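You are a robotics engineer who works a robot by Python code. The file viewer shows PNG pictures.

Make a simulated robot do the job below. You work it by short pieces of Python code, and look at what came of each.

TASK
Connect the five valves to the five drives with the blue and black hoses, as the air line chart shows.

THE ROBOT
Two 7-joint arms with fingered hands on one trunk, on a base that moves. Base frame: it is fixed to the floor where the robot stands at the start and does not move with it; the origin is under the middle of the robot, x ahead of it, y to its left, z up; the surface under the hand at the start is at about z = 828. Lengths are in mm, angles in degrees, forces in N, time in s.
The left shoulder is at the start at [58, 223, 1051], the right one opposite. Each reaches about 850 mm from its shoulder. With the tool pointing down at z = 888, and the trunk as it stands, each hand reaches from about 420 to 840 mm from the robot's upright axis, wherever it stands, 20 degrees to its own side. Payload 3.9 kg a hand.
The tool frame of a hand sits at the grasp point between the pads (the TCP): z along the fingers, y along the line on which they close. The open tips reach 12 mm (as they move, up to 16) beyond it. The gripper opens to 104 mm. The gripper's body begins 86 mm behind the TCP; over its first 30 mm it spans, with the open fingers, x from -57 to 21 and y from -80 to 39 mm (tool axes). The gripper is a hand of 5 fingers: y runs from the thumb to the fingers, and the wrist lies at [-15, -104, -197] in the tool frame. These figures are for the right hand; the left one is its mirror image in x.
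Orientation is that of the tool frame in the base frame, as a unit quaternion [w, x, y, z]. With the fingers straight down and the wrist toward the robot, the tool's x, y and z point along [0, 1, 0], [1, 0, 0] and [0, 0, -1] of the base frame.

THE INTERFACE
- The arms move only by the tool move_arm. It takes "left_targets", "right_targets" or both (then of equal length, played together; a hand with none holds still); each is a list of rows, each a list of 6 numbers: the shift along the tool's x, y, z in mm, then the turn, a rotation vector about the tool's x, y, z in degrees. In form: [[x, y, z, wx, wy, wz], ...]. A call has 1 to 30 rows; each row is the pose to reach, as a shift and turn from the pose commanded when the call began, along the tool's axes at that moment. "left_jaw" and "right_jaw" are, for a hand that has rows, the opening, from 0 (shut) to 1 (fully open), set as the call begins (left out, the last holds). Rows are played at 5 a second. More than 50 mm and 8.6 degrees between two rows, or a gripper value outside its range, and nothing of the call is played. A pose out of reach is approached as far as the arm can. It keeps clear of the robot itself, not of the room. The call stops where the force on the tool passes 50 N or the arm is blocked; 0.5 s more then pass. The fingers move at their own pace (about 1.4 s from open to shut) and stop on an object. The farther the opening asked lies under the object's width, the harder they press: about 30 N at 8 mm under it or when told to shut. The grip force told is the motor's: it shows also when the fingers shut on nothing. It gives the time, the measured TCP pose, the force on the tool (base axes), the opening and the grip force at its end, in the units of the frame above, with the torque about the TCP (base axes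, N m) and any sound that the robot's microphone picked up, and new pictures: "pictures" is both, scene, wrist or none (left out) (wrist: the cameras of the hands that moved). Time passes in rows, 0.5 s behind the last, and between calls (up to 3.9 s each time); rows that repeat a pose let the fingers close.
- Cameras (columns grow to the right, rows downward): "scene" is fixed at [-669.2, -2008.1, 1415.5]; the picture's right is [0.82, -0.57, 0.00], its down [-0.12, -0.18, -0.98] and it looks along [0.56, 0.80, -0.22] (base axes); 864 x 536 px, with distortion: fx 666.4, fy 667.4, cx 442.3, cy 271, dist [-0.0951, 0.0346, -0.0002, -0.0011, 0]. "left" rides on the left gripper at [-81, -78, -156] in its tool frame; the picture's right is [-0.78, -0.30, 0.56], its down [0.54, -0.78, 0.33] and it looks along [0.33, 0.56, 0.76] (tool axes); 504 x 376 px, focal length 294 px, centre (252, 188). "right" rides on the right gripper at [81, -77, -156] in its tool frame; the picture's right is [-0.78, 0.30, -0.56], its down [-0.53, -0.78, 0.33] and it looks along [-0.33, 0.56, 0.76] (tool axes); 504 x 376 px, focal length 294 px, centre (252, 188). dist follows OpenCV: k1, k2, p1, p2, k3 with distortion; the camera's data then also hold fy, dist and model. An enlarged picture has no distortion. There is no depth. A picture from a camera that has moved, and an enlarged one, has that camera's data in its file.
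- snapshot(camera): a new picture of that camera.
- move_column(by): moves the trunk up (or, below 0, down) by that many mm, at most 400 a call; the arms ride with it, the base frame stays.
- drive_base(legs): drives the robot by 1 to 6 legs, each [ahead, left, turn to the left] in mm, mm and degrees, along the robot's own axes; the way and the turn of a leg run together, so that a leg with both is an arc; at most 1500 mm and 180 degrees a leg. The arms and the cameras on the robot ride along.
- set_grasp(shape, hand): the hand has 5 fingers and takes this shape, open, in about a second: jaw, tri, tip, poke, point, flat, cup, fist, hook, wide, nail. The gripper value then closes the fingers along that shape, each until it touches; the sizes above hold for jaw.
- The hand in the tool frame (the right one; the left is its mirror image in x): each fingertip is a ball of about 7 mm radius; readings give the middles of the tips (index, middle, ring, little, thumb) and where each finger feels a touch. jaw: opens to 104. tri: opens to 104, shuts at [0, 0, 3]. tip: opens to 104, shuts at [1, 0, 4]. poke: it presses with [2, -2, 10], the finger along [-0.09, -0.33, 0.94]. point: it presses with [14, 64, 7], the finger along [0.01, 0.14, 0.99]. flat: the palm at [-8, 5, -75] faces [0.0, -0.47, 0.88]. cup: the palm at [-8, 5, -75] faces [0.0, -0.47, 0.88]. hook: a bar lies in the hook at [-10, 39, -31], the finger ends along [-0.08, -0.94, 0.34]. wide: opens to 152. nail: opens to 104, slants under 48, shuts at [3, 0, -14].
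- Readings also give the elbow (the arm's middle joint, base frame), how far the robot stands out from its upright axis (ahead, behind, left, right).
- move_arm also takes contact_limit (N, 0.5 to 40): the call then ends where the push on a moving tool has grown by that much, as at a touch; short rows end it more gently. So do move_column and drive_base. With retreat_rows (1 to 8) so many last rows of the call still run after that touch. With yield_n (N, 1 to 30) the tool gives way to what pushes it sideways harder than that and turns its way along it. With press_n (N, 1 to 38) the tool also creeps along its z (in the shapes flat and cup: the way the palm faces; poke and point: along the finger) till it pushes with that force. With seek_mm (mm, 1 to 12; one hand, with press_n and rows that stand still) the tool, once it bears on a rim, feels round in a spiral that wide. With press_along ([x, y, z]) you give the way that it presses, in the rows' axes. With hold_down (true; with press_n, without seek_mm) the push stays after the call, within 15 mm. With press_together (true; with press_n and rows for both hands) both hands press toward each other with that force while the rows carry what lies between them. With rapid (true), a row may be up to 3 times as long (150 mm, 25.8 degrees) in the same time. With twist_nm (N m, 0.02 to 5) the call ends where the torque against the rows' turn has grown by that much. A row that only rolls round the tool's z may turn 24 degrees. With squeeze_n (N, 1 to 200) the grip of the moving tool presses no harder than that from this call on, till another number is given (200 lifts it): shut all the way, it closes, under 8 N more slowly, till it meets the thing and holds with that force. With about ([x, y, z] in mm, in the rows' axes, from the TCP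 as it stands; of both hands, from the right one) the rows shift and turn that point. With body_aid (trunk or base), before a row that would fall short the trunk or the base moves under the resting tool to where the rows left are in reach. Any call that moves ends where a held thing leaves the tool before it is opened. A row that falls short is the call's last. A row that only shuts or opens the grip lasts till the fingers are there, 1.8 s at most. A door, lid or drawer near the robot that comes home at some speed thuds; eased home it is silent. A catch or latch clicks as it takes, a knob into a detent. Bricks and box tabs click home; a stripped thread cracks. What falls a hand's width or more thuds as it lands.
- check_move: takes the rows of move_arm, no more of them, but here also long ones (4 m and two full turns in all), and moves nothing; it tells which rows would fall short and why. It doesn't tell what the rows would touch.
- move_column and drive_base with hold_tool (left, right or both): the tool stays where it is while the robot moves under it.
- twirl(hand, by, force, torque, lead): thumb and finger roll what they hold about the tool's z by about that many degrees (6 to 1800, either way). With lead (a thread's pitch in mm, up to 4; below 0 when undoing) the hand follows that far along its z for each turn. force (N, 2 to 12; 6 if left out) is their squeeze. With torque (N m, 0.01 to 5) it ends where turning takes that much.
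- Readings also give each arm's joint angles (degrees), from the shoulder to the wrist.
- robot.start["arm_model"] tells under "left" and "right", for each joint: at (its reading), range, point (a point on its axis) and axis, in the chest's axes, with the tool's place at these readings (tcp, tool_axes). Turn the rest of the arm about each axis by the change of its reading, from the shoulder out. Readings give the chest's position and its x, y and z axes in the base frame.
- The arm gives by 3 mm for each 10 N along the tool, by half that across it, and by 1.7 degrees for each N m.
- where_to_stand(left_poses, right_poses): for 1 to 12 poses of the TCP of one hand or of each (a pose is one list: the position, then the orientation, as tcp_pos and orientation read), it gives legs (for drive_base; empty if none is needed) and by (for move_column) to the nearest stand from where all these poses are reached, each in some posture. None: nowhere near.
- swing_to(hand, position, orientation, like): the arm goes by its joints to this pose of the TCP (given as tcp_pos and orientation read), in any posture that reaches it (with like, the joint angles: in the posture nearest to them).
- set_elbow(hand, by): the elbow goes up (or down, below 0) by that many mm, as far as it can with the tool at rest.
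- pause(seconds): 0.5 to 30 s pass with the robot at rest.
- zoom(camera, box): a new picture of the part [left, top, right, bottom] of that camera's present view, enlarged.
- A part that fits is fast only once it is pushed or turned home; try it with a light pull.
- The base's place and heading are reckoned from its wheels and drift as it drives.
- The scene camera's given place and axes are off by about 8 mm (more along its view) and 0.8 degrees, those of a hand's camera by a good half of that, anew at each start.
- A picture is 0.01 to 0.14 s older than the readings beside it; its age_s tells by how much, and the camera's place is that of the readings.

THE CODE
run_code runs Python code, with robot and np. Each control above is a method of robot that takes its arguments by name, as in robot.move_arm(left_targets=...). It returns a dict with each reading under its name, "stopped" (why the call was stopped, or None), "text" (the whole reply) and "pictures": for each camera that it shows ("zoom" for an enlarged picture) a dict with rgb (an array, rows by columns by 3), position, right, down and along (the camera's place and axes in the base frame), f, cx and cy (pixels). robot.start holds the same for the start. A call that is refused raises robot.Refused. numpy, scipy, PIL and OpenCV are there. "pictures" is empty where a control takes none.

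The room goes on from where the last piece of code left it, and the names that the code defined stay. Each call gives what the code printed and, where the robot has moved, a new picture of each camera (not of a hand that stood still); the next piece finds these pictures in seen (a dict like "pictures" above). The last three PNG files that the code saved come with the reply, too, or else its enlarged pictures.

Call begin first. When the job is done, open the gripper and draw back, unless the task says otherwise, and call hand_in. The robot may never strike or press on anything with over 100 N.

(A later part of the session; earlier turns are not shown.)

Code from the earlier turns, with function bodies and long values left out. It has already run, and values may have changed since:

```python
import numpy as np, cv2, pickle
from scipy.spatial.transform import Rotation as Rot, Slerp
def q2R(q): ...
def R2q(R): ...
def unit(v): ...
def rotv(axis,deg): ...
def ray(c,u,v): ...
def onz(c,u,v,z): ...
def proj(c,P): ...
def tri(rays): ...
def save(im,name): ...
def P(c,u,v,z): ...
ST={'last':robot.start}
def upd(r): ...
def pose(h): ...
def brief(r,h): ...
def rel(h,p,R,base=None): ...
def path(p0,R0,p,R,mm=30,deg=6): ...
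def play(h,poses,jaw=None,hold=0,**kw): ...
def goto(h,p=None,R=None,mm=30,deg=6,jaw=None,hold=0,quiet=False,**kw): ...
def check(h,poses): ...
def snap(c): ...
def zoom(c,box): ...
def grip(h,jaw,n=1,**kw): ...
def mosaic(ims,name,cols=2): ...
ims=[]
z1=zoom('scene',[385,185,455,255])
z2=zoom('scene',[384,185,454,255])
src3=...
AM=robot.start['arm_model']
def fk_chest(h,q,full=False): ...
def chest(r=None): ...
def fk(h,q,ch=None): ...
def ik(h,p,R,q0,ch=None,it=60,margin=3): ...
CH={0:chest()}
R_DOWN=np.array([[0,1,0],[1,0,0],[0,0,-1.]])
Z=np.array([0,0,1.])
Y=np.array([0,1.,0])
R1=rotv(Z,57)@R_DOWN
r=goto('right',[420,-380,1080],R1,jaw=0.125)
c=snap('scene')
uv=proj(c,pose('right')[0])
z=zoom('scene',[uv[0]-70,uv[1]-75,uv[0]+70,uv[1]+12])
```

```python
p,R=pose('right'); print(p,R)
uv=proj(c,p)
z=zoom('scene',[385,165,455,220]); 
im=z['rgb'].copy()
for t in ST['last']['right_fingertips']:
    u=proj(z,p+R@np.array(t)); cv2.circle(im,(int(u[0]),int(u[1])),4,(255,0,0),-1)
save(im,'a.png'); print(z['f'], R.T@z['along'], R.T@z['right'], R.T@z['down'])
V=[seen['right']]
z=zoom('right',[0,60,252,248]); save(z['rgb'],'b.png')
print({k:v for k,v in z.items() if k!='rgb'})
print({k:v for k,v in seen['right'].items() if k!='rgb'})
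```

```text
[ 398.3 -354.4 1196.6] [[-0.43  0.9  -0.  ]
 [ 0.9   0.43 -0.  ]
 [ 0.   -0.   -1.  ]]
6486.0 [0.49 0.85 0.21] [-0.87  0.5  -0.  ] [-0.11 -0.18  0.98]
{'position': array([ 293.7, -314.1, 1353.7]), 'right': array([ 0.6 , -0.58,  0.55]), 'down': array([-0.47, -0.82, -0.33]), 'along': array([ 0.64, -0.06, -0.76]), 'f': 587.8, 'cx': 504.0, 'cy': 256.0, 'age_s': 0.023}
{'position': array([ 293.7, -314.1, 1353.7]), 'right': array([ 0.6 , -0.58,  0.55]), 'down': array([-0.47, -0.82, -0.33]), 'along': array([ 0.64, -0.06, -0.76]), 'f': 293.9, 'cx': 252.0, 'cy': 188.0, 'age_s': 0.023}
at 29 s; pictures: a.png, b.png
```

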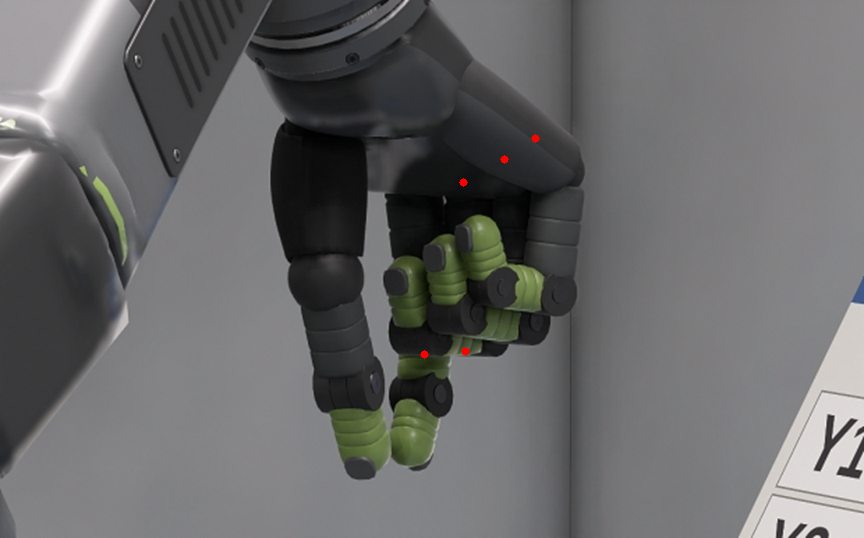

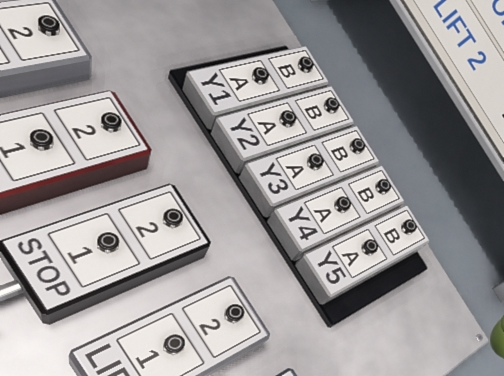

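```python
src4 = r'''
def sig(h,s): return s if h=='right' else -s
def dtool(h,s,a):
    a=np.radians(a); return np.array([sig(h,s)*np.sin(a),0,np.cos(a)])
def Rpick(h,s,a,az):
    a=np.radians(a); u=np.array([np.cos(np.radians(az)),np.sin(np.radians(az)),0])
    z=np.cos(a)*u-np.sin(a)*Z; x=sig(h,s)*(np.sin(a)*u+np.cos(a)*Z)
    return np.array([x,np.cross(z,x),z]).T
def Rins(h,s,a,az):
    a=np.radians(a); e=np.array([np.cos(np.radians(az)),np.sin(np.radians(az)),0])
    z=-np.cos(a)*Z+np.sin(a)*e; x=sig(h,s)*(-np.sin(a)*Z-np.cos(a)*e)
    return np.array([x,np.cross(z,x),z]).T
def rv2m(a,th):
    K=np.array([[0,-a[2],a[1]],[a[2],0,-a[0]],[-a[1],a[0],0]]); return np.eye(3)+np.sin(th)*K+(1-np.cos(th))*K@K
_AX={h:[unit(a) for a in AM[h]['axis']] for h in ('left','right')}
_PT={h:[np.array(a) for a in AM[h]['point']] for h in ('left','right')}
def fk_chest(h,q,full=False):
    m=AM[h]; R=np.eye(3); t=np.zeros(3); pts=[];axs=[]
    for i in range(7):
        a=_AX[h][i]; p=_PT[h][i]
        pts.append(R@p+t); axs.append(R@a)
        Ri=rv2m(a,np.radians(q[i]-m['at'][i]))
        t=R@(p-Ri@p)+t; R=R@Ri
    P=R@np.array(m['tcp'])+t; Rt=R@np.array(m['tool_axes']).T
    return (P,Rt,np.array(pts),np.array(axs)) if full else (P,Rt)
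def margin(h,q):
    rg=np.array(AM[h]['range']); return float(np.min(np.minimum(q-rg[:,0],rg[:,1]-q)))
def joints_base(h,q,ch=None):
    c,C=ch or chest(); return fk_chest(h,q,True)[2]@C.T+c
def sols(h,p,R,ch=None,n=16,seed=0):
    rng=np.random.default_rng(seed); out=[]
    for k in range(n):
        sg=1 if k%2 else -1
        q0=np.array([rng.uniform(0,80),rng.uniform(5,80),rng.uniform(-70,30),rng.uniform(40,110),rng.uniform(-130,130),sg*rng.uniform(30,90),rng.uniform(-130,130)])
        q,e,ea=ik(h,p,R,q0,ch,it=40)
        if e<2 and ea<1:
            el=joints_base(h,q,ch)[3]
            if el[2]>960: out.append((margin(h,q),q,el))
    out.sort(key=lambda t:-t[0]); return out
'''
open('h4.py','w').write(src4); exec(src4)
import time
t0=time.time()
def rep(lbl,h,p,R,ch=None):
    o=sols(h,p,R,ch,n=14)
    s=lbl
    for sg in (-1,1):
        oo=[x for x in o if np.sign(x[1][5])==sg]
        s+=' | '+('m%3.0f %s elb%s'%(oo[0][0],np.round(oo[0][1]).astype(int),np.round(oo[0][2]).astype(int)) if oo else 'none')
    print(s)
for s,a in ((1,57),(-1,42)):
    print('config',s)
    rep('near','right',[335,-500,835],Rpick('right',s,a,180))
    rep('far ','right',[720,-520,835],Rpick('right',s,a,0))
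    rep('far-45','right',[650,-480,835],Rpick('right',s,a,-45))
    for az in (-45,0,45,90):
        rep('drive az%d'%az,'right',[420,-255,890],Rins('right',s,a,az))
        rep('valve az%d'%az,'right',[600,-200,890],Rins('right',s,a,az))
print(time.time()-t0)
```

```text
config 1
near | none | none
far  | none | none
far-45 | none | none
drive az-45 | m 22 [ 13  51 -56 122 -26 -63  14] elb[  71 -469 1056] | m  3 [-12  23 -17 122 161  48 153] elb[ -35 -348  965]
valve az-45 | m 53 [ 39  30 -61  88 -12 -53   6] elb[ 201 -374 1045] | none
drive az0 | m 32 [ 19  72 -60 112 -75  -2  62] elb[  58 -529 1156] | m 32 [ -14   42   -4  112 -102   35   66] elb[ -29 -440 1022]
valve az0 | m 53 [  25   30  -25   80   75  -38 -113] elb[ 149 -377 1010] | m 64 [ 51  47 -76  80 -67  10  61] elb[ 199 -448 1118]
drive az45 | m 17 [  11   31    4   82   94  -96 -155] elb[  84 -393  994] | m 54 [ 40  63 -67  82 -35  61   5] elb[ 120 -508 1145]
valve az45 | m  3 [ 71  11 144  15 -78 -92 166] elb[ 308 -295 1147] | m 14 [ 60  20 -47  16 -64  87   2] elb[ 287 -324 1120]
drive az90 | none | m 12 [  74   35 -121   41  -21  103  -29] elb[ 273 -399 1179]
valve az90 | none | none
config -1
near | m 17 [ 36   0  40  58 -79 -98  37] elb[ 215 -237 1009] | m 12 [  79   39 -135   58  -93   94  -83] elb[ 265 -419 1199]
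far  | none | none
far-45 | m 43 [ 48  42 -62  45  79 -10 -71] elb[ 204 -431 1101] | m 43 [  39   36  -31   45 -114   20   96] elb[ 193 -407 1064]
drive az-45 | m  6 [  13  -17   -8   90  -71 -108  140] elb[ 100 -126  965] | m 12 [  85   16 -129   90 -104  103   50] elb[ 326 -300 1224]
valve az-45 | none | none
drive az0 | m  5 [  27   40  -65  117  -10 -110  160] elb[ 138 -420 1035] | m 12 [  79   35 -128  117 -152  102   25] elb[ 280 -399 1201]
valve az0 | m 26 [ 34   9 -39  76 -26 -89 136] elb[ 204 -261 1003] | m 11 [  71   21 -105   76 -153   89   -3] elb[ 304 -322 1158]
drive az45 | m 22 [  8  61 -46 122  -7 -55 133] elb[  49 -502 1096] | none
valve az45 | m 55 [ 37  37 -53  89   6 -52 116] elb[ 182 -406 1053] | none
drive az90 | m 41 [ 18  68 -47 103  92 -19  20] elb[  64 -522 1141] | m 10 [  32   72  -65  103  -81   13 -162] elb[  81 -528 1167]
valve az90 | m 60 [ 42  37 -46  65  88 -38  11] elb[ 203 -407 1074] | m  4 [  70   43 -101   65  -35   17  168] elb[ 246 -432 1174]
5.7328760623931885
at 29 s; pictures: none, as the robot has not moved
```

```python
def chs(hh,dx,dy):
    c,C=CH[hh]; return c+np.array([dx,dy,0]),C
def best(h,p,R,ch):
    o=sols(h,p,R,ch,n=12); s=''
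    for sg in (-1,1):
        oo=[x for x in o if np.sign(x[1][5])==sg]
        s+=' | '+('m%3.0f %-36s'%(oo[0][0],np.round(oo[0][1]).astype(int)) if oo else '%-41s'%'none')
    return s
for hh,dx,dy in ((0,0,-170),(100,0,-170),(100,30,-300)):
  ch=chs(hh,dx,dy); print('=====',hh,dx,dy)
  for s,a in ((1,57),(-1,42)):
    print('config',s)
    for lbl,p,az in (('near',[335,-500,835],180),('far',[720,-520,835],0),('far-45',[650,-480,835],-45),('far-90',[600,-450,835],-90),('near-135',[400,-480,835],-135)):
        print('%-12s'%lbl,best('right',p,Rpick('right',s,a,az),ch))
    for az in (-45,0,45,90):
        print('%-12s'%('drive%d'%az),best('right',[420,-255,890],Rins('right',s,a,az),ch))
        print('%-12s'%('valve%d'%az),best('right',[600,-200,890],Rins('right',s,a,az),ch))
```

```text
95  137  -91  -61] | none                                     
far           | m 24 [ 80  32 -64  68  21 -91 128]        | m  5 [  80   32  -64   68 -159   91  -52]
far-45        | none                                      | m  5 [ 101   16 -106   50 -115  110   -4]
far-90        | none                                      | none                                     
near-135      | m  7 [ 111   43 -119   80  133 -108  -92] | m 12 [ 117   40 -131   80  -41  103   83]
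drive-45      | m  4 [ 112   17 -109  140   34 -111   56] | m  4 [ 114   16 -111  140 -145  109 -122]
valve-45      | m 27 [ 98  16 -95 102  23 -88  26]        | m  5 [  95   16  -92  102 -159   89 -157]
drive0        | none                                      | none                                     
valve0        | m 35 [ 82  38 -76 109  41 -43 -27]        | m 18 [  83   38  -76  109 -139   43  154]
drive45       | none                                      | none                                     
valve45       | none                                      | m 14 [ 120   29 -133   81   16   43    8]
drive90       | none                                      | m 32 [100  46 -97  91 -25  83  17]       
valve90       | none                                      | none                                     
config -1
near          | m  3 [ 125   38 -139  104  111 -112  125] | m  4 [ 126   37 -141  104  -68  111  -55]
far           | m  9 [  99   49 -105   54  155  -42 -134] | m 52 [ 78  47 -59  54 -65  53  61]       
far-45        | m 43 [ 81  56 -77 101  31 -51   0]        | m  4 [  97   56  -99  101 -149   46 -168]
far-90        | m 14 [  90   36  -90   96   26 -101   41] | m  8 [  89   36  -88   96 -156  101 -141]
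near-135      | m  5 [ 123   29 -134  113   84 -110  104] | m  3 [ 122   30 -132  113  -98  112  -77]
drive-45      | m  3 [ 125   -6 -120   94  116 -112 -125] | m  9 [ 136  -14 -132   94  -53   99   47]
valve-45      | none                                      | none                                     
drive0        | m  3 [ 123    5 -113  125   83 -112 -141] | m  4 [ 124    5 -113  125  -97  111   39]
valve0        | none                                      | m  7 [ 110    1 -107   83 -120  108    2]
drive45       | none                                      | none                                     
valve45       | m 23 [ 82  25 -74 108  25 -92 132]        | none                                     
drive90       | m  5 [ 137   56 -138  139   31  -30  134] | m  5 [ -42  125   40  139 -150   29  -44]
valve90       | m  3 [ 133   24 -144   99   21   -6  161] | m  5 [ 132   25 -142   99 -147    6  -32]
===== 100 0 -170
config 1
near          | m 23 [ 63  62 -78  80 124 -92 -67]        | m 10 [ 41  56 -42  80 -71 105 120]       
far           | m 41 [ 67  21 -63  43  13 -73 130]        | m 21 [ 56  -2  12  43 132  64 -78]       
far-45        | none                                      | none                                     
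far-90        | none                                      | none                                     
near-135      | m  5 [  80   36 -101   60  116 -110  -99] | m 14 [  91   32 -125   60  -48  101   75]
drive-45      | m  9 [  77   23 -109  128    3 -106   41] | m  7 [ 102    8 -133  128 -157   99 -109]
valve-45      | m 35 [  81   12 -102   89   12  -77   32] | m  5 [  92    8 -117   89 -159   73 -136]
drive0        | m 10 [ 38  52 -64 134  12 -43 -22]        | none                                     
valve0        | m 49 [ 72  34 -89  95  25 -26 -16]        | m 18 [  58   32  -70   95 -146   33  141]
drive45       | none                                      | m 33 [ 48  56 -61 111 -63  44  48]       
valve45       | m  7 [  51  -16   28   63   35 -107 -153] | m 49 [ 64  26 -63  63 -58  60  36]       
drive90       | m  6 [  49   27  -39   76  112 -109 -155] | m 25 [ 71  38 -82  76 -41  90  11]       
valve90       | none                                      | none                                     
config -1
near          | m  3 [  94   36 -127   87   97 -112  123] | m  6 [  96   34 -130   87  -80  109  -58]
far           | m  5 [  72   24  -53    7  120  -61 -151] | m  5 [  77   24 -123    7   11   59   24]
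far-45        | m 60 [ 66  47 -83  84  18 -39  10]        | m  3 [  69   47  -87   84 -161   38 -169]
far-90        | m 28 [ 76  28 -97  79  21 -87  47]        | m  5 [  76   28  -98   79 -159   87 -132]
near-135      | m  7 [  95   27 -128   97   69 -108  102] | m  5 [  94   28 -126   97 -112  110  -79]
drive-45      | m  3 [  98   -7 -122   82   99 -112 -126] | m  4 [  99   -8 -123   82  -80  111   54]
valve-45      | none                                      | none                                     
drive0        | m  5 [  99    4 -122  114   65 -110 -142] | m  6 [  99    3 -122  114 -115  109   38]
valve0        | m  5 [  71   -1  -83   69   17 -110  164] | m 12 [  86   -2 -105   69 -137  103   -2]
drive45       | m  3 [ 105   23 -136  134   22  -87 -169] | m  6 [ 104   23 -135  135 -158   88   10]
valve45       | m 36 [ 56  20 -66  95   7 -79 124]        | m  7 [  82   23 -100   95 -157   73  -30]
drive90       | m 18 [ 35  53 -51 126  39 -48  80]        | m 18 [  44   57  -62  126 -143   44  -93]
valve90       | m 52 [ 55  29 -56  85  54 -45  58]        | m 42 [  63   32  -68   85 -122   39 -115]
===== 100 30 -300
config 1
near          | m 40 [ 67  57 -85  98 123 -75 -50]        | m 22 [ 39  49 -45  98 -74  93 139]       
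far           | m 28 [ 67  13 -71  53  15 -87 141]        | m 10 [  73   15  -84   53 -154   85  -33]
far-45        | none                                      | none                                     
far-90        | none                                      | none                                     
near-135      | m 14 [  79   28  -99   72  122 -101  -81] | m 22 [  93   23 -125   72  -40   90   90]
drive-45      | m  4 [  86   -7 -115  112   23 -111   57] | m  6 [  90   -9 -117  112 -153  109 -119]
valve-45      | m 13 [  82  -10 -106   72   18  -81   35] | m 10 [  88  -12 -114   72 -154   78 -138]
drive0        | m 14 [  69   27 -102  130   -4  -65   12] | none                                     
valve0        | m 38 [ 75  15 -94  91  14 -38   0]        | none                                     
drive45       | m 29 [  75   41  -98  115   99  -17 -102] | m 29 [ 61  41 -82 115 -89  28  80]       
valve45       | none                                      | m 39 [ 67  16 -74  67 -61  45  47]       
drive90       | none                                      | m 39 [ 70  26 -83  81 -45  76  22]       
valve90       | none                                      | none                                     
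config -1
near          | m  3 [  90   22 -121   90  109 -112  141] | m  8 [ 101   13 -139   90  -59   99  -46]
far           | m 56 [  56   33  -51   59   96  -41 -111] | m 57 [ 62  36 -65  59 -72  35  67]       
far-45        | m 52 [ 70  35 -91  92  11 -56  23]        | none                                     
far-90        | m 16 [  77   12 -100   76   25  -99   54] | m  6 [  75   12  -97   76 -158   99 -128]
near-135      | m  3 [  94    8 -126   93   84 -112  114] | m  4 [  94    7 -127   93  -95  111  -66]
drive-45      | none                                      | none                                     
valve-45      | none                                      | none                                     
drive0        | m  3 [  97  -19 -118   95   75 -112 -142] | m  4 [  98  -19 -119   95 -103  110   39]
valve0        | none                                      | none                                     
drive45       | m  3 [  96    1 -121  123   35 -100 -169] | m  9 [  86    6 -113  123 -153  106    0]
valve45       | m 26 [ 64   3 -79  85   7 -86 136]        | m 11 [  84    2 -103   85 -153   80  -23]
drive90       | m 17 [  85   33 -111  127   13  -53  139] | m  3 [  46   33  -69  127 -161   64  -80]
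valve90       | m 41 [ 72  18 -85  84  40 -39  95]        | m 23 [  63   17  -72   84 -141   45  -96]
at 29 s; pictures: none, as the robot has not moved
```

```python
src5 = r'''
def swing(h,p,R,like=None):
    a=dict(hand=h,position=[float(x) for x in p],orientation=R2q(R))
    if like is not None: a['like']=[float(x) for x in like]
    r=upd(robot.swing_to(**a)); brief(r,h); return r
def safe_goto(h,p=None,R=None,**kw):
    p0,R0=pose(h)
    p=p0 if p is None else np.array(p,float); R=R0 if R is None else R
    t=check(h,path(p0,R0,p,R,60,15)[:30])
    if 'fall short' in t:
        print('NOT MOVED:',t.split('\n')[0]); return None
    return goto(h,p,R,**kw)
'''
open('h5.py','w').write(src5); exec(src5)
pL=[380,300,1200]; RL=rotv(Y,-20)@R_DOWN
o=sols('left',pL,RL); print([(round(a),np.round(b),np.round(c)) for a,b,c in o[:3]])
pR=[380,-330,1200]; RR=rotv(Y,-20)@R_DOWN
o2=sols('right',pR,RR); print([(round(a),np.round(b),np.round(c)) for a,b,c in o2[:3]])
print(check('left',[(pL,RL)]))
```

```text
[]
[(4, array([ 65.,  95., -44., 140.,  64., -64.,  54.]), array([   2., -551., 1284.])), (4, array([ 29., 109., -16., 140.,  63., -49.,  63.]), array([ -21., -536., 1361.])), (4, array([ 45.,  99., -26., 140.,  64., -60.,  56.]), array([  -6., -549., 1306.]))]
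every row is in reach
left fingertips at the last pose, as now bent (base frame): [[394.0, 300.0, 1200.0], [360.0, 309.0, 1242.0], [355.0, 325.0, 1248.0], [351.0, 336.0, 1254.0], [367.0, 301.0, 1191.0]]
at 29 s; pictures: scene
```

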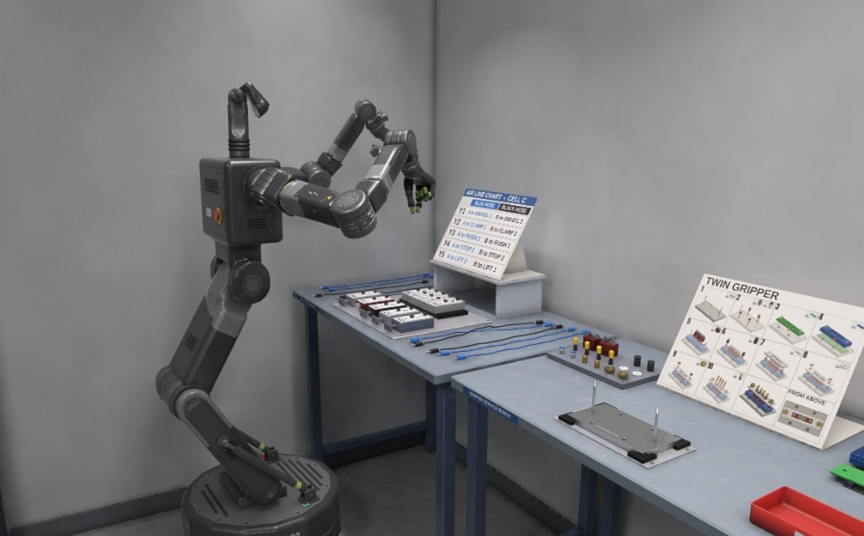

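```python
pL=[500,250,1200]; RL=R_DOWN
r=safe_goto('left',pL,RL)
pR=[480,-330,1200]; RR=R_DOWN
o2=sols('right',pR,RR); print([(round(a),np.round(b),np.round(c)) for a,b,c in o2[:5]])
q=[x for x in o2 if x[1][5]<0][0][1]
r=swing('right',pR,RR,q)
r=upd(robot.drive_base(legs=[[0,-170,0]])); print(r['text'])
r=upd(robot.move_column(by=-100)); print(r['text'])
```

```text
left t 30.3 stop stopped in row 6 (left hand): the arm was blocked (forearm on something outside); the commanded pose is now the measured one pos [540.6, 182.9, 1243.6] F [-0.6, -0.2, 0.1] T [-0.01, 0.02, 0.02] open 12.4 grip 0.1 J [76.9, 26.6, -35.1, 94.2, 44.6, -111.8, 36.2]
   err 89.7 mm 0.0 deg
[(27, array([  83.,   65.,  -57.,  107., -109.,   88., -143.]), array([ 165., -513., 1260.])), (27, array([  83.,   65.,  -57.,  107., -109.,   88., -143.]), array([ 165., -513., 1259.])), (24, array([ 79.,  63., -51., 107.,  69., -91.,  36.]), array([ 170., -510., 1248.])), (19, array([-24., 128.,  26., 107.,  98., -47.,  41.]), array([ 109., -478., 1451.])), (15, array([  66.,   56.,  -32.,  107.,   62., -100.,   32.]), array([ 193., -489., 1203.]))]
right t 36.1 stop None pos [480.8, -330.9, 1200.1] F [-0.4, 0.0, 0.1] T [0.03, 0.01, -0.01] open 12.6 grip 0.1 J [76.8, 62.6, -47.7, 107.5, 68.9, -91.9, 36.3]
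time: 38.2
left_tcp_pos: [541.8, 11.4, 1242.9]
left_orientation: [0.0, 0.708, 0.707, 0.001]
left_force: [-0.4, 0.1, 0.8]
left_ft_torque: [0.02, 0.01, 0.07]
left_opening: 12.4
left_grip_force: 0.0
left_shape: tip
left_fingertips: [[-0.6, 12.9, 3.4], [9.3, -4.2, -46.6], [25.0, -6.6, -55.3], [36.4, -7.4, -62.5], [-0.4, -15.1, 3.1]]
left_joint angles: [77.3, 26.3, -35.2, 94.1, 44.5, -112.2, 36.2]
left_elbow: [304.5, 187.1, 1215.7]
right_tcp_pos: [480.0, -502.2, 1198.2]
right_orientation: [0.0, 0.706, 0.708, 0.001]
right_force: [0.5, 0.0, 0.1]
right_ft_torque: [0.02, -0.03, 0.01]
right_opening: 12.6
right_grip_force: 0.0
right_shape: tip
right_fingertips: [[1.1, 12.7, 4.6], [-9.1, -3.8, -47.3], [-25.2, -7.7, -55.2], [-36.3, -7.8, -61.3], [0.7, -15.1, 2.2]]
right_joint angles: [76.8, 62.7, -47.6, 107.5, 68.9, -91.8, 36.1]
right_elbow: [172.8, -677.6, 1244.7]
the left forearm leant on something, up to 6 N
trunk travel left (down, up): [-380.0, 11.0]
robot x, y, heading: [3.7, -173.4, 0.0]
stands out: [583.0, 309.0, 433.0, 588.0]
chest position: [-27.7, -174.2, 1266.5]
chest axes: [[1.0, -0.0003, -0.0025], [0.0003, 1.0, 0.0022], [0.0025, -0.0022, 1.0]]
stops so far: 1
time: 40.0
left_tcp_pos: [540.9, 12.8, 1143.9]
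left_orientation: [0.001, 0.707, 0.707, 0.001]
left_force: [0.4, 0.7, -0.7]
left_ft_torque: [0.01, 0.05, 0.0]
left_opening: 12.4
left_grip_force: 0.1
left_shape: tip
left_fingertips: [[-0.6, 12.9, 3.4], [9.3, -4.2, -46.6], [25.0, -6.6, -55.3], [36.4, -7.4, -62.5], [-0.4, -15.1, 3.1]]
left_joint angles: [78.8, 25.5, -32.6, 96.9, 43.5, -115.5, 36.3]
left_elbow: [318.0, 184.5, 1107.6]
right_tcp_pos: [480.9, -499.7, 1100.7]
right_orientation: [0.001, 0.706, 0.708, 0.001]
right_force: [0.9, 0.0, 0.2]
right_ft_torque: [-0.02, -0.01, -0.02]
right_opening: 12.6
right_grip_force: 0.0
right_shape: tip
right_fingertips: [[1.1, 12.7, 4.6], [-9.1, -3.8, -47.3], [-25.2, -7.7, -55.2], [-36.3, -7.8, -61.3], [0.7, -15.1, 2.2]]
right_joint angles: [68.3, 57.8, -30.6, 110.0, 64.1, -100.9, 33.6]
right_elbow: [197.1, -664.4, 1106.8]
trunk travel left (down, up): [-280.0, 111.0]
robot x, y, heading: [3.7, -173.3, 0.0]
stands out: [582.0, 378.0, 431.0, 576.0]
chest position: [-15.0, -171.6, 1164.7]
chest axes: [[0.9989, -0.0001, -0.0476], [0.0002, 1.0, 0.0008], [0.0476, -0.0008, 0.9989]]
stops so far: 1
at 40 s; pictures: scene, right, left
```

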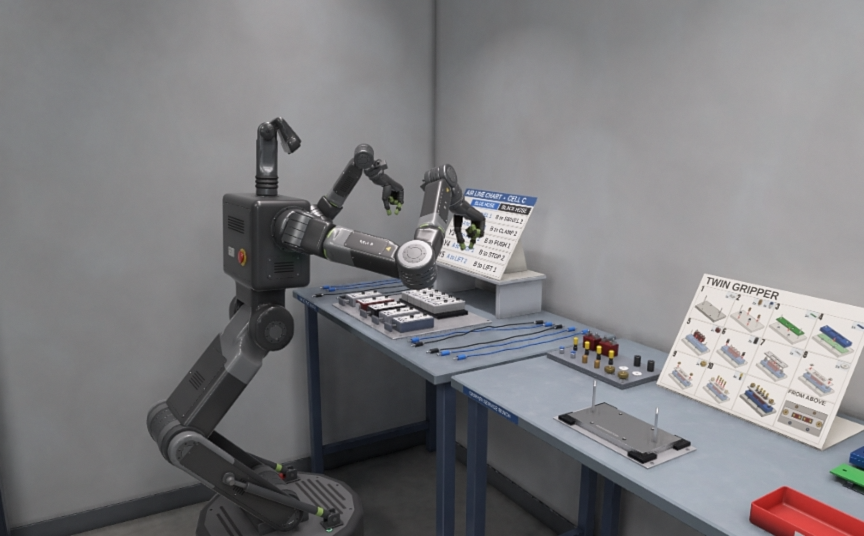

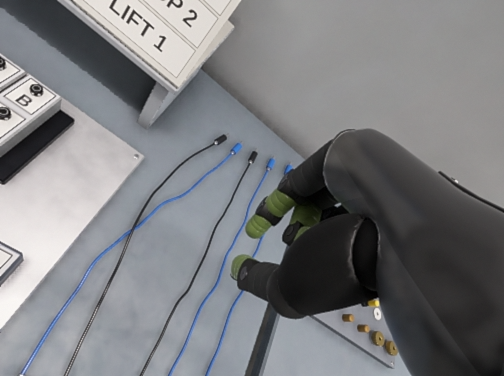

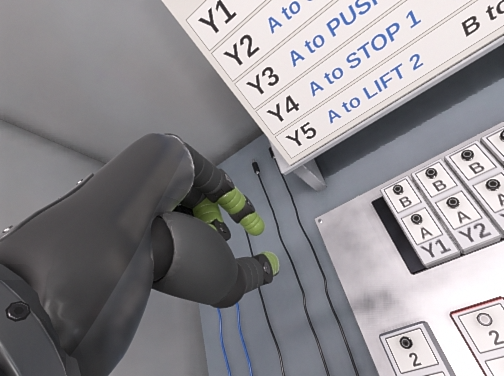

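```python
src6 = r'''
class Halt(Exception): pass
def go(h,p=None,R=None,**kw):
    r=safe_goto(h,p,R,**kw)
    if r is None: raise Halt('unreachable')
    if r['stopped'] or 'leant' in r['text']: print(r['text']); raise Halt(r['stopped'])
    return r
def zoom_at(cam,c,P,half=42):
    u,v=proj(c,P); W,H=(864,536) if cam=='scene' else (504,376)
    hw=half; hh=half*H/W
    u=np.clip(u,hw,W-hw); v=np.clip(v,hh,H-hh)
    return zoom(cam,[u-hw,v-hh,u+hw,v+hh])
'''
open('h6.py','w').write(src6); exec(src6)
z1=zoom('left',[380,160,464,223]); z2=zoom('left',[370,313,454,376]); z3=zoom('right',[200,120,284,183]); z4=zoom('right',[0,60,84,123])
mosaic([z1,z2,z3,z4],'a.png')
z=zoom('scene',[380,290,440,327]); save(z['rgb'],'b.png')
L=seen['left']
for uv in [(202,345),(196,310),(320,220),(273,153),(256,167)]: print(uv,onz(L,*uv,825))
L0=robot.start['pictures']['left']
for uv in [(233,370),(222,320),(250,155),(300,115)]: print(uv,onz(L0,*uv,825))
```

```text
(202, 345) [572.77 356.06 825.  ]
(196, 310) [638.85 354.71 825.  ]
(320, 220) [671.7   41.78 825.  ]
(273, 153) [857.2   66.82 825.  ]
(256, 167) [853.13 114.76 825.  ]
(233, 370) [568.06 356.98 825.  ]
(222, 320) [644.88 355.73 825.  ]
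(250, 155) [913.08 191.82 825.  ]
(300, 115) [919.31  65.52 825.  ]
at 40 s; pictures: a.png, b.png
```

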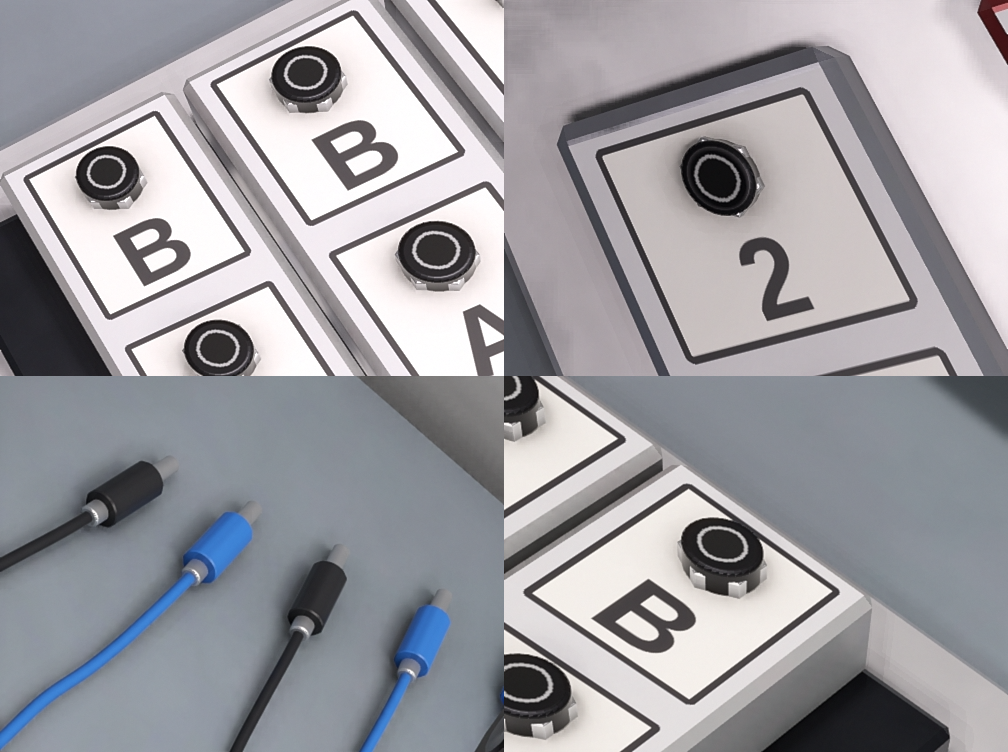

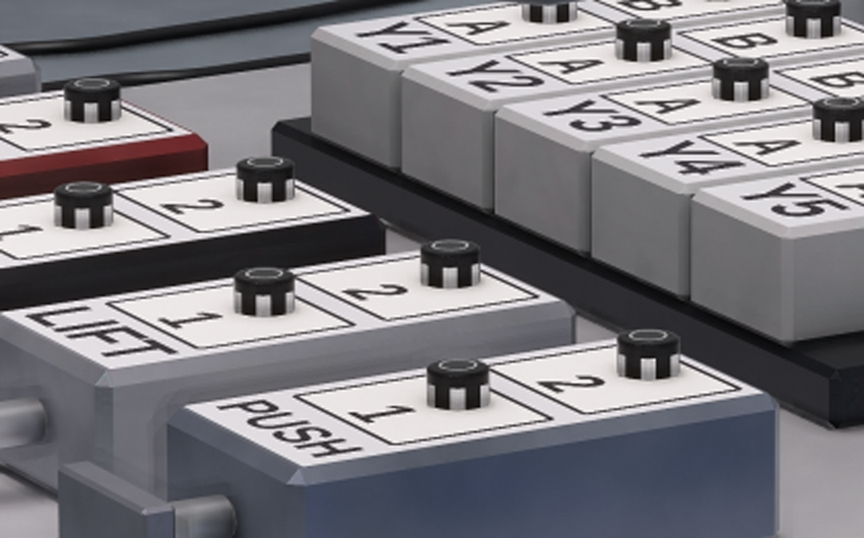

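```python
src7 = r'''
PORT={}
for i in range(5):
    PORT['A%d'%(i+1)]=np.array([584-13*i/4,-84-186*i/4,875.]); PORT['B%d'%(i+1)]=np.array([632-12*i/4,-87.5-186*i/4,875.])
for i,n in enumerate(['PUSH','LIFT','STOP','SWIVEL','CLAMP']):
    PORT[n+'1']=np.array([388+6*i,-341+87*i,875.]); PORT[n+'2']=np.array([435+6*i,-344+87*i,875.])
def rectify(c,P,half=20,res=0.1,ex=None,ey=None):
    ex=np.array([0,-1.,0]) if ex is None else ex; ey=np.array([-1.,0,0]) if ey is None else ey
    hx,hy=(half,half) if np.isscalar(half) else half
    gx=np.arange(-hx,hx+res/2,res); gy=np.arange(-hy,hy+res/2,res)
    G=np.array(P)+gx[None,:,None]*ex+gy[:,None,None]*ey
    uv=proj(c,G).astype(np.float32)
    return cv2.remap(c['rgb'],uv[...,0]+PXO,uv[...,1]+PXO,cv2.INTER_CUBIC,borderValue=(128,128,128)),G
PXO=np.float32(-0.5)
def ring_template(res,sc=1.0):
    n=int(round(5.6*sc/res)); g=np.arange(-n,n+1)*res; r=np.hypot(*np.meshgrid(g,g))/sc
    return np.exp(-((r-3.5)/0.5)**2).astype(np.float32),(r<5.6).astype(np.float32)
def find_ring(c,P,half=20,res=0.1,scales=(0.9,1.0,1.1)):
    im,G=rectify(c,P,half,res); g=cv2.cvtColor(im,cv2.COLOR_RGB2GRAY).astype(np.float32)
    best=None
    for sc in scales:
        T,M=ring_template(res,sc); n=T.shape[0]//2
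        m=cv2.matchTemplate(g,T,cv2.TM_CCOEFF_NORMED,mask=M); m[~np.isfinite(m)]=0; m[m>1.001]=0
        j,i=np.unravel_index(np.argmax(m),m.shape)
        if best is None or m[j,i]>best[0]: best=(float(m[j,i]),G[j+n,i+n],sc,(i+n,j+n))
    return best+(im,)
def inview(c,P,b=12):
    if (np.array(P)-c['position'])@c['along']<30: return False
    u,v=proj(c,P); return b<u<504-b and b<v<376-b
OBS=[]
def survey(h,names=None,half=20,thr=0.6,show=None):
    r=robot.snapshot(camera=h); c=r['pictures'][h]; p,R=pose(h); got=[];tiles=[]
    vid=len({o['vid'] for o in OBS})
    for n in (names or PORT):
        if not inview(c,PORT[n]): continue
        z=zoom_at(h,c,PORT[n]); s,Q,sc,ij,im=find_ring(z,PORT[n],half)
        cv2.circle(im,(int(ij[0]),int(ij[1])),3,(255,0,0),-1); cv2.putText(im,'%s %.2f'%(n,s),(5,25),0,0.9,(0,160,0),2); tiles.append(cv2.resize(im,(200,200)))
        if s>thr:
            u,v=proj(z,Q); xy=np.array([(u-z['cx'])/z['f'],(v-z['cy'])/z['f']])
            OBS.append(dict(h=h,vid=vid,n=n,xy=xy,p=p,R=R,cam={k:np.array(z[k]) for k in ('position','right','down','along')},s=s,Q=Q,sc=sc)); got.append(n)
    if show and tiles: mosaic(tiles,show,5)
    return got,c
'''
open('h7.py','w').write(src7); exec(src7)
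go('right',[470,-290,1050],R_DOWN)
t0=time.time(); got,c=survey('right',show='a.png'); print(time.time()-t0)
for o in OBS: print(o['n'],o['s'],o['Q'],o['sc'])
```

```text
right t 42.8 stop None pos [470.0, -291.3, 1047.2] F [-0.7, 0.2, -0.3] T [0.01, -0.01, -0.03] open 12.6 grip 0.0 J [80.8, 36.0, -59.7, 117.8, 54.6, -103.8, 66.7]
   err 3.1 mm 0.2 deg
18.294944763183594
A1 0.9149596691131592 [584.2 -80.3 875. ] 1.1
B1 0.9160555601119995 [633.2 -83.5 875. ] 1.1
A2 0.9168758988380432 [ 581.25 -127.3   875.  ] 1.1
B2 0.909037709236145 [ 630.2 -130.4  875. ] 1.1
A3 0.9182066321372986 [ 578.3 -174.2  875. ] 1.1
B3 0.9165026545524597 [ 627.2 -177.4  875. ] 1.1
A4 0.9224796295166016 [ 575.25 -221.2   875.  ] 1.1
B4 0.9173228144645691 [ 624.2 -224.4  875. ] 1.1
A5 0.9207666516304016 [ 572.2 -268.3  875. ] 1.1
B5 0.9240899682044983 [ 621.1 -271.4  875. ] 1.1
PUSH2 0.8706855773925781 [ 434.8 -342.5  875. ] 1.1
LIFT1 0.754099428653717 [ 393.6 -251.6  875. ] 1.1
LIFT2 0.872989296913147 [ 440.5 -254.7  875. ] 1.1
STOP2 0.8554311990737915 [ 446.1 -166.9  875. ] 1.1
at 43 s; pictures: scene, right, a.png
```

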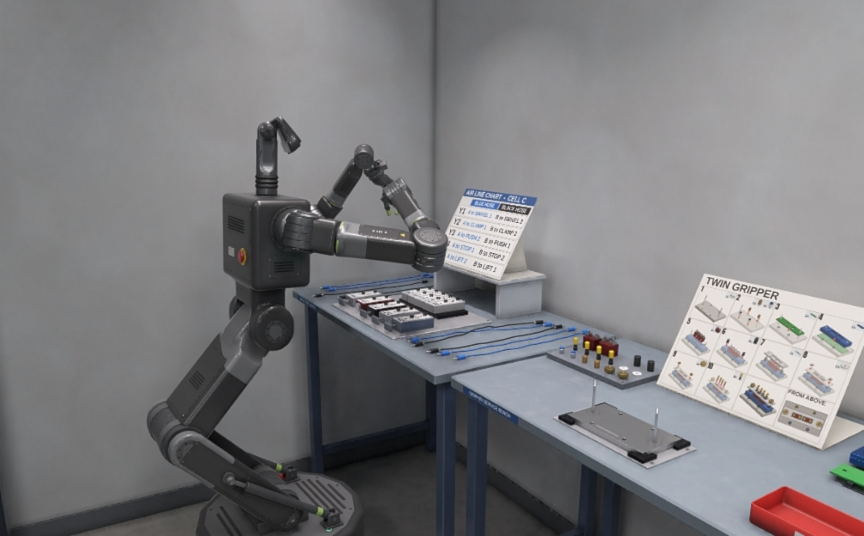

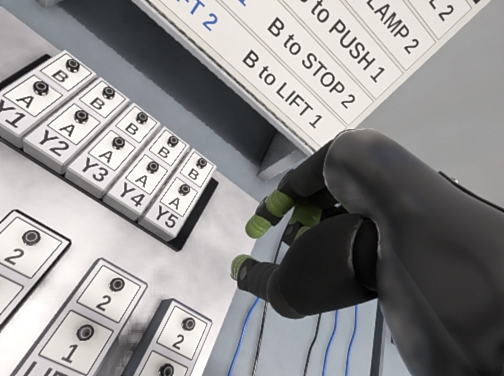

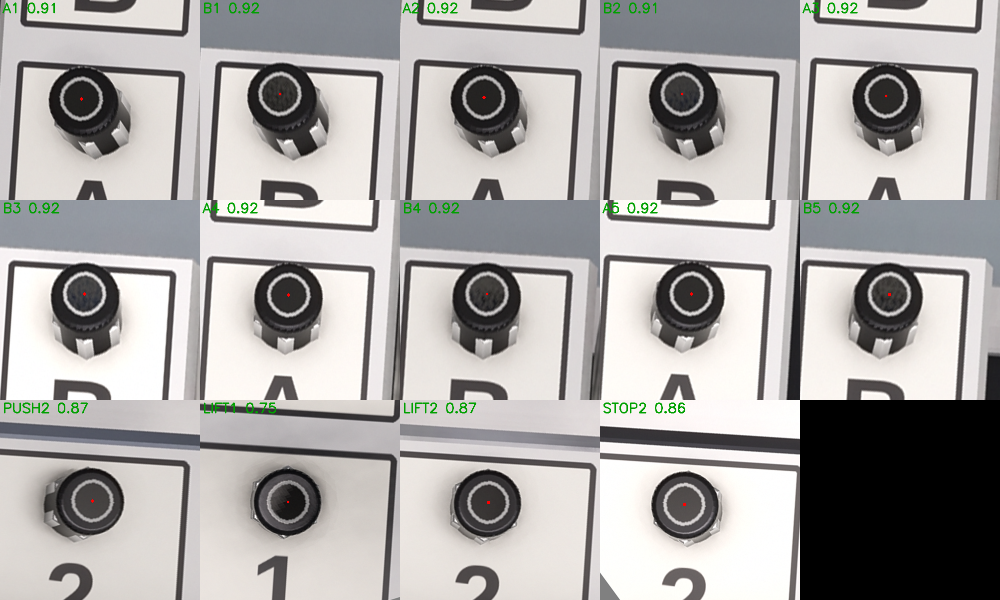

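```python
def ring_template(res,sc=1.0):
    n=int(round(6.0*sc/res)); g=np.arange(-n,n+1)*res; r=np.hypot(*np.meshgrid(g,g))/sc
    return np.exp(-((r-3.9)/0.5)**2).astype(np.float32),(r<6.0).astype(np.float32)
go('left',[480,110,1150],R_DOWN); print(ST['last']['left_elbow'])
views=[([440,-200,1030],R_DOWN),([430,-220,1020],rotv(Z,45)@R_DOWN),([400,-300,1010],Rpick('right',1,65,170)),([500,-250,1010],Rpick('right',1,75,165))]
ims=[]
for p,R in views:
    go('right',p,R); upd(robot.pause(seconds=0.5))
    got,c=survey('right',half=12); print(got); ims.append(c)
mosaic(ims,'a.png')
```

```text
left t 44.9 stop None pos [480.7, 109.6, 1151.5] F [0.4, 0.2, -0.2] T [-0.01, 0.0, -0.01] open 12.4 grip 0.1 J [83.7, 51.7, -40.3, 108.3, 67.0, -107.0, 41.0]
   err 1.7 mm 0.3 deg
[238.1, 297.0, 1144.4]
right t 46.3 stop None pos [441.0, -199.5, 1030.6] F [-0.3, 0.3, -0.7] T [0.0, 0.0, -0.03] open 12.6 grip 0.1 J [89.9, 24.0, -74.6, 117.1, 56.1, -102.9, 84.0]
   err 1.3 mm 0.2 deg
['A1', 'B1', 'A2', 'B2', 'A3', 'B3', 'A4', 'B4', 'A5', 'B5', 'PUSH2', 'LIFT1', 'LIFT2', 'STOP1', 'STOP2', 'SWIVEL1', 'SWIVEL2']
right t 49.3 stop None pos [430.0, -222.7, 1019.1] F [-1.0, -0.4, 0.1] T [-0.05, 0.0, 0.01] open 12.6 grip 0.0 J [84.2, 39.8, -69.4, 118.5, 72.1, -74.4, 32.4]
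   err 2.8 mm 0.7 deg
['A1', 'B1', 'A2', 'B2', 'A4', 'LIFT1', 'LIFT2', 'STOP1', 'STOP2', 'SWIVEL1', 'SWIVEL2', 'CLAMP1', 'CLAMP2']
right t 52.1 stop None pos [401.4, -298.7, 1011.2] F [-0.1, 0.4, -0.4] T [0.01, 0.01, -0.02] open 12.6 grip 0.1 J [75.3, 45.1, -61.4, 95.4, 117.0, -85.2, -21.5]
   err 2.3 mm 0.3 deg
['PUSH1', 'PUSH2', 'LIFT1', 'LIFT2', 'STOP1', 'SWIVEL1', 'SWIVEL2', 'CLAMP1', 'CLAMP2']
right t 53.9 stop None pos [497.9, -250.5, 1011.6] F [-0.1, -0.1, 0.4] T [0.0, 0.01, 0.04] open 12.6 grip 0.0 J [81.1, 32.1, -64.4, 79.2, 106.3, -81.2, -25.0]
   err 2.7 mm 0.4 deg
['A1', 'A3', 'B5', 'LIFT1', 'LIFT2', 'STOP1', 'STOP2', 'SWIVEL1', 'SWIVEL2', 'CLAMP1', 'CLAMP2']
at 54 s; pictures: scene, right, left, a.png
```

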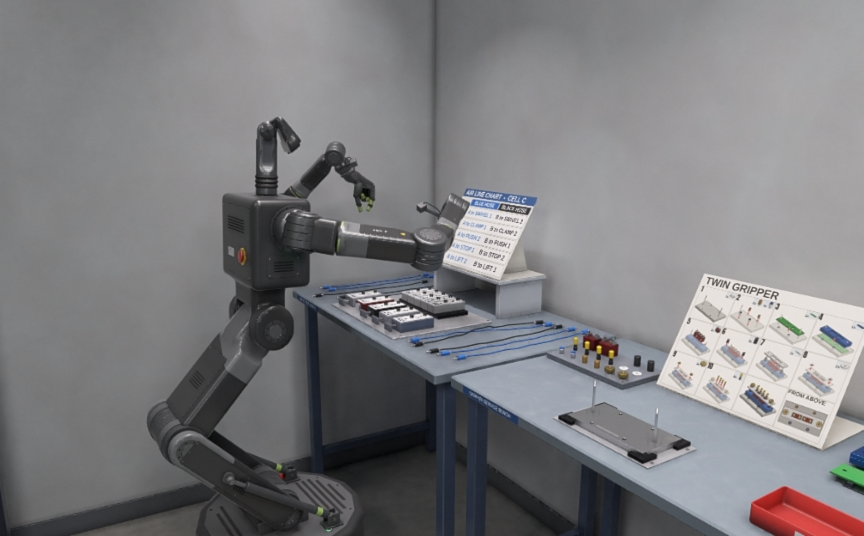

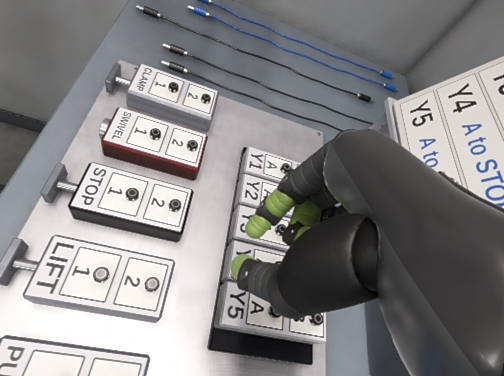

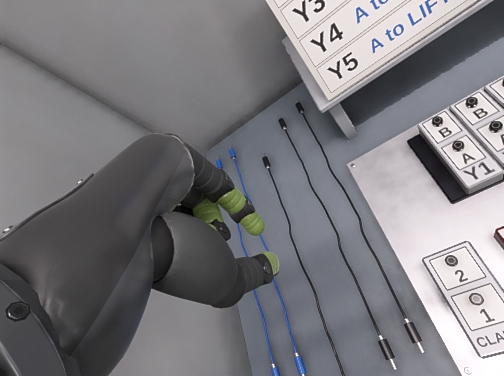

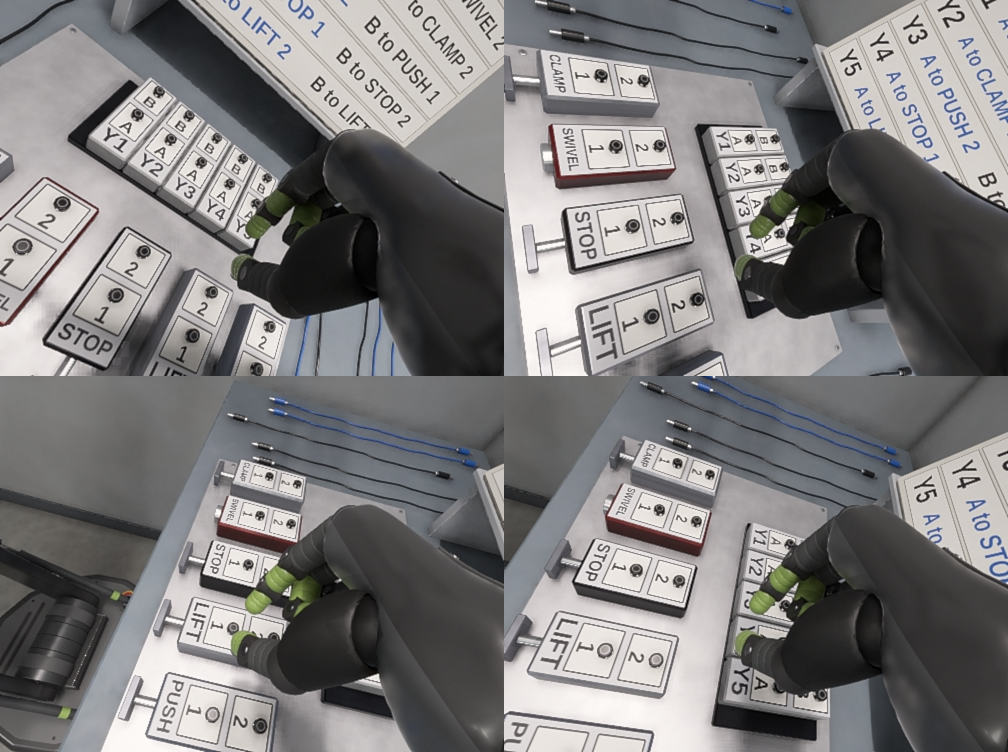

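```python
ims=[]
views=[([480,-280,1020],Rins('right',1,30,70)),([480,-250,990],Rins('right',1,50,50)),([520,-200,980],Rins('right',1,50,10))]
for p,R in views:
    go('right',p,R); upd(robot.pause(seconds=0.5))
    got,c=survey('right',half=12); print(got); ims.append(c)
go('right',[480,-480,1080],R_DOWN)
mosaic(ims,'a.png')
```

```text
right t 58.0 stop None pos [481.1, -280.5, 1019.2] F [0.4, -0.5, 0.3] T [-0.01, -0.01, 0.01] open 12.6 grip 0.0 J [75.7, 30.3, -53.2, 74.8, 115.7, -105.8, -118.5]
   err 1.4 mm 0.2 deg
['A1', 'A2', 'A3', 'A4', 'A5', 'LIFT2', 'STOP1', 'STOP2', 'SWIVEL1', 'SWIVEL2', 'CLAMP2']
right t 60.1 stop None pos [481.9, -250.1, 991.9] F [0.5, 0.3, -0.3] T [-0.03, -0.02, 0.02] open 12.6 grip 0.0 J [56.7, 40.7, -43.9, 97.3, 110.4, -73.8, -114.2]
   err 2.7 mm 0.4 deg
['A4', 'A5', 'LIFT1', 'LIFT2', 'STOP1', 'STOP2', 'SWIVEL1', 'SWIVEL2', 'CLAMP1', 'CLAMP2']
right t 62.4 stop None pos [519.2, -198.1, 977.8] F [0.0, -0.1, 0.4] T [-0.01, -0.01, -0.02] open 12.6 grip 0.1 J [56.6, 35.6, -53.5, 113.2, 57.2, -53.7, -53.0]
   err 3.0 mm 0.5 deg
['STOP2', 'SWIVEL2', 'CLAMP2']
right t 67.6 stop None pos [479.2, -479.8, 1077.6] F [0.1, -0.2, -0.2] T [0.03, 0.02, -0.02] open 12.6 grip 0.1 J [62.5, 53.9, -27.1, 113.1, 59.4, -102.8, 35.6]
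   err 2.5 mm 0.4 deg
at 68 s; pictures: scene, right, a.png
```

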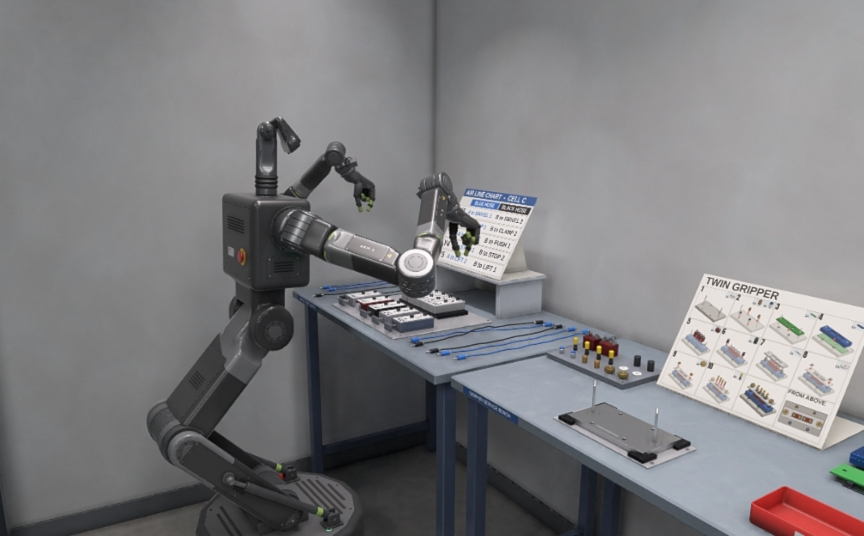

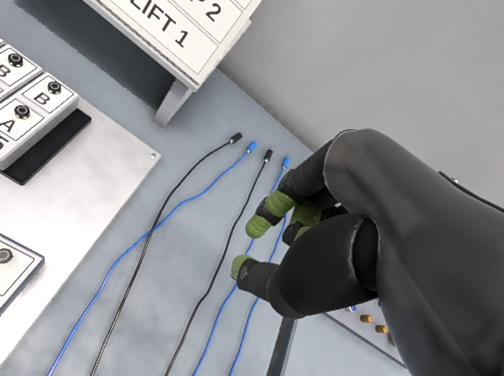

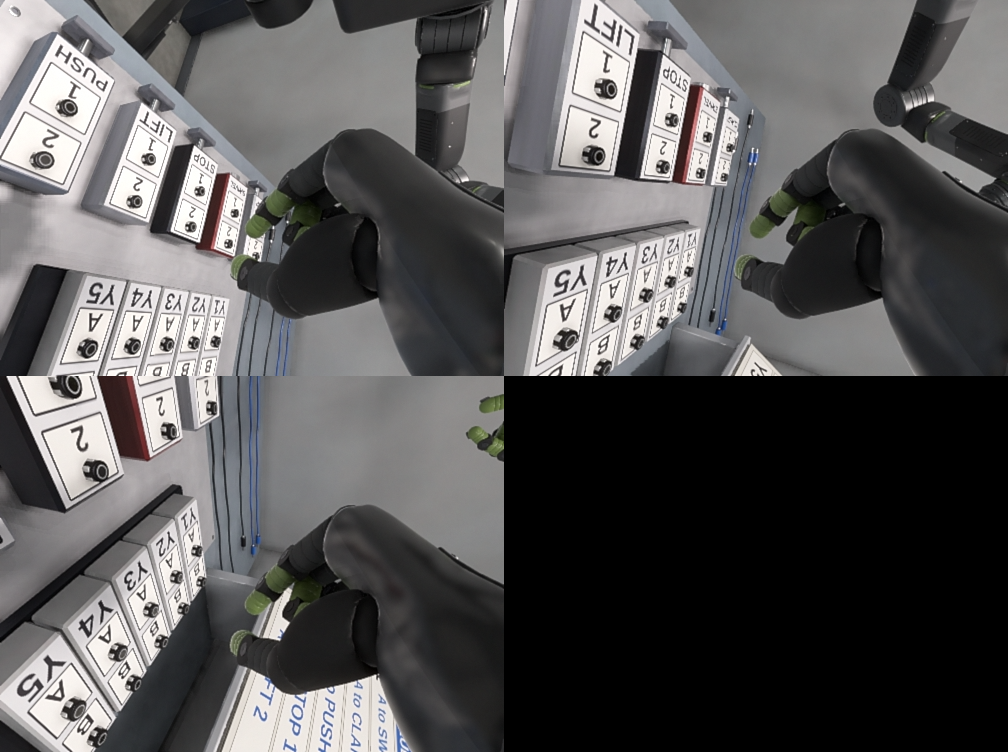

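```python
ims=[]
views=[([470,-40,1050],R_DOWN),([440,-130,1030],R_DOWN),([430,-110,1020],rotv(Z,-45)@R_DOWN),([440,-50,1010],Rpick('left',1,70,195)),([480,-70,1010],Rins('left',1,35,-60)),([520,-110,980],Rins('left',1,50,-10))]
for p,R in views:
    go('left',p,R); upd(robot.pause(seconds=0.5)); print(ST['last']['left_elbow'])
    got,c=survey('left',half=14); print(got); ims.append(c)
mosaic(ims,'a.png',3)
pickle.dump(OBS,open('obs.pkl','wb'))
```

```text
left t 69.3 stop None pos [469.1, -39.5, 1049.1] F [0.5, -0.9, -0.3] T [-0.02, -0.02, -0.02] open 12.4 grip 0.1 J [81.4, 37.6, -59.4, 118.3, 55.7, -103.9, 66.4]
   err 1.4 mm 0.4 deg
[291.4, 240.0, 1118.7]
['A1', 'B1', 'A2', 'B2', 'A3', 'B3', 'A4', 'B4', 'B5', 'STOP2', 'SWIVEL1', 'SWIVEL2', 'CLAMP1', 'CLAMP2']
left t 71.8 stop None pos [439.7, -131.1, 1031.4] F [-0.1, 0.3, 0.4] T [-0.03, 0.01, 0.0] open 12.4 grip 0.1 J [89.2, 25.9, -74.6, 117.9, 56.1, -102.5, 83.3]
   err 1.8 mm 0.4 deg
[326.3, 178.3, 1155.9]
['A1', 'B1', 'A2', 'B2', 'A3', 'B3', 'A4', 'B4', 'A5', 'B5', 'LIFT2', 'STOP1', 'STOP2', 'SWIVEL1', 'SWIVEL2', 'CLAMP1', 'CLAMP2']
left t 74.2 stop None pos [431.3, -107.6, 1018.5] F [-0.8, 0.0, -0.1] T [0.02, -0.01, -0.02] open 12.4 grip 0.1 J [84.6, 41.6, -70.0, 119.2, 72.6, -73.6, 31.6]
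   err 3.1 mm 0.4 deg
[278.6, 255.2, 1132.8]
['A3', 'A4', 'B4', 'A5', 'B5', 'PUSH1', 'PUSH2', 'LIFT1', 'LIFT2', 'STOP1', 'STOP2', 'SWIVEL1', 'SWIVEL2']
left t 76.4 stop None pos [440.1, -50.8, 1009.5] F [0.6, 0.3, 0.6] T [-0.01, -0.02, 0.03] open 12.4 grip 0.1 J [77.8, 43.4, -63.1, 92.3, 112.7, -80.6, -21.1]
   err 0.9 mm 0.8 deg
[267.6, 264.6, 1106.5]
['PUSH1', 'LIFT1', 'LIFT2', 'STOP1', 'STOP2', 'SWIVEL1', 'CLAMP1', 'CLAMP2']
left t 80.6 stop None pos [479.1, -69.2, 1012.1] F [-0.6, 0.0, 0.1] T [0.01, -0.01, -0.02] open 12.4 grip 0.0 J [71.0, 35.6, -51.5, 84.1, 115.6, -93.5, -112.8]
   err 2.4 mm 0.2 deg
[282.4, 229.0, 1079.2]
['A1', 'A2', 'A3', 'B3', 'A4', 'B4', 'A5', 'B5', 'SWIVEL1', 'SWIVEL2', 'CLAMP1']
left t 83.2 stop None pos [518.9, -112.0, 978.6] F [-0.2, 0.7, -0.3] T [-0.02, -0.03, 0.0] open 12.4 grip 0.1 J [57.5, 41.8, -54.5, 113.9, 62.7, -50.1, -55.1]
   err 2.7 mm 0.4 deg
[240.3, 258.8, 1025.8]
['A1', 'B1', 'A2', 'B2', 'A3', 'B3', 'A4', 'B4', 'A5', 'B5', 'SWIVEL2']
at 84 s; pictures: scene, left, a.png
```

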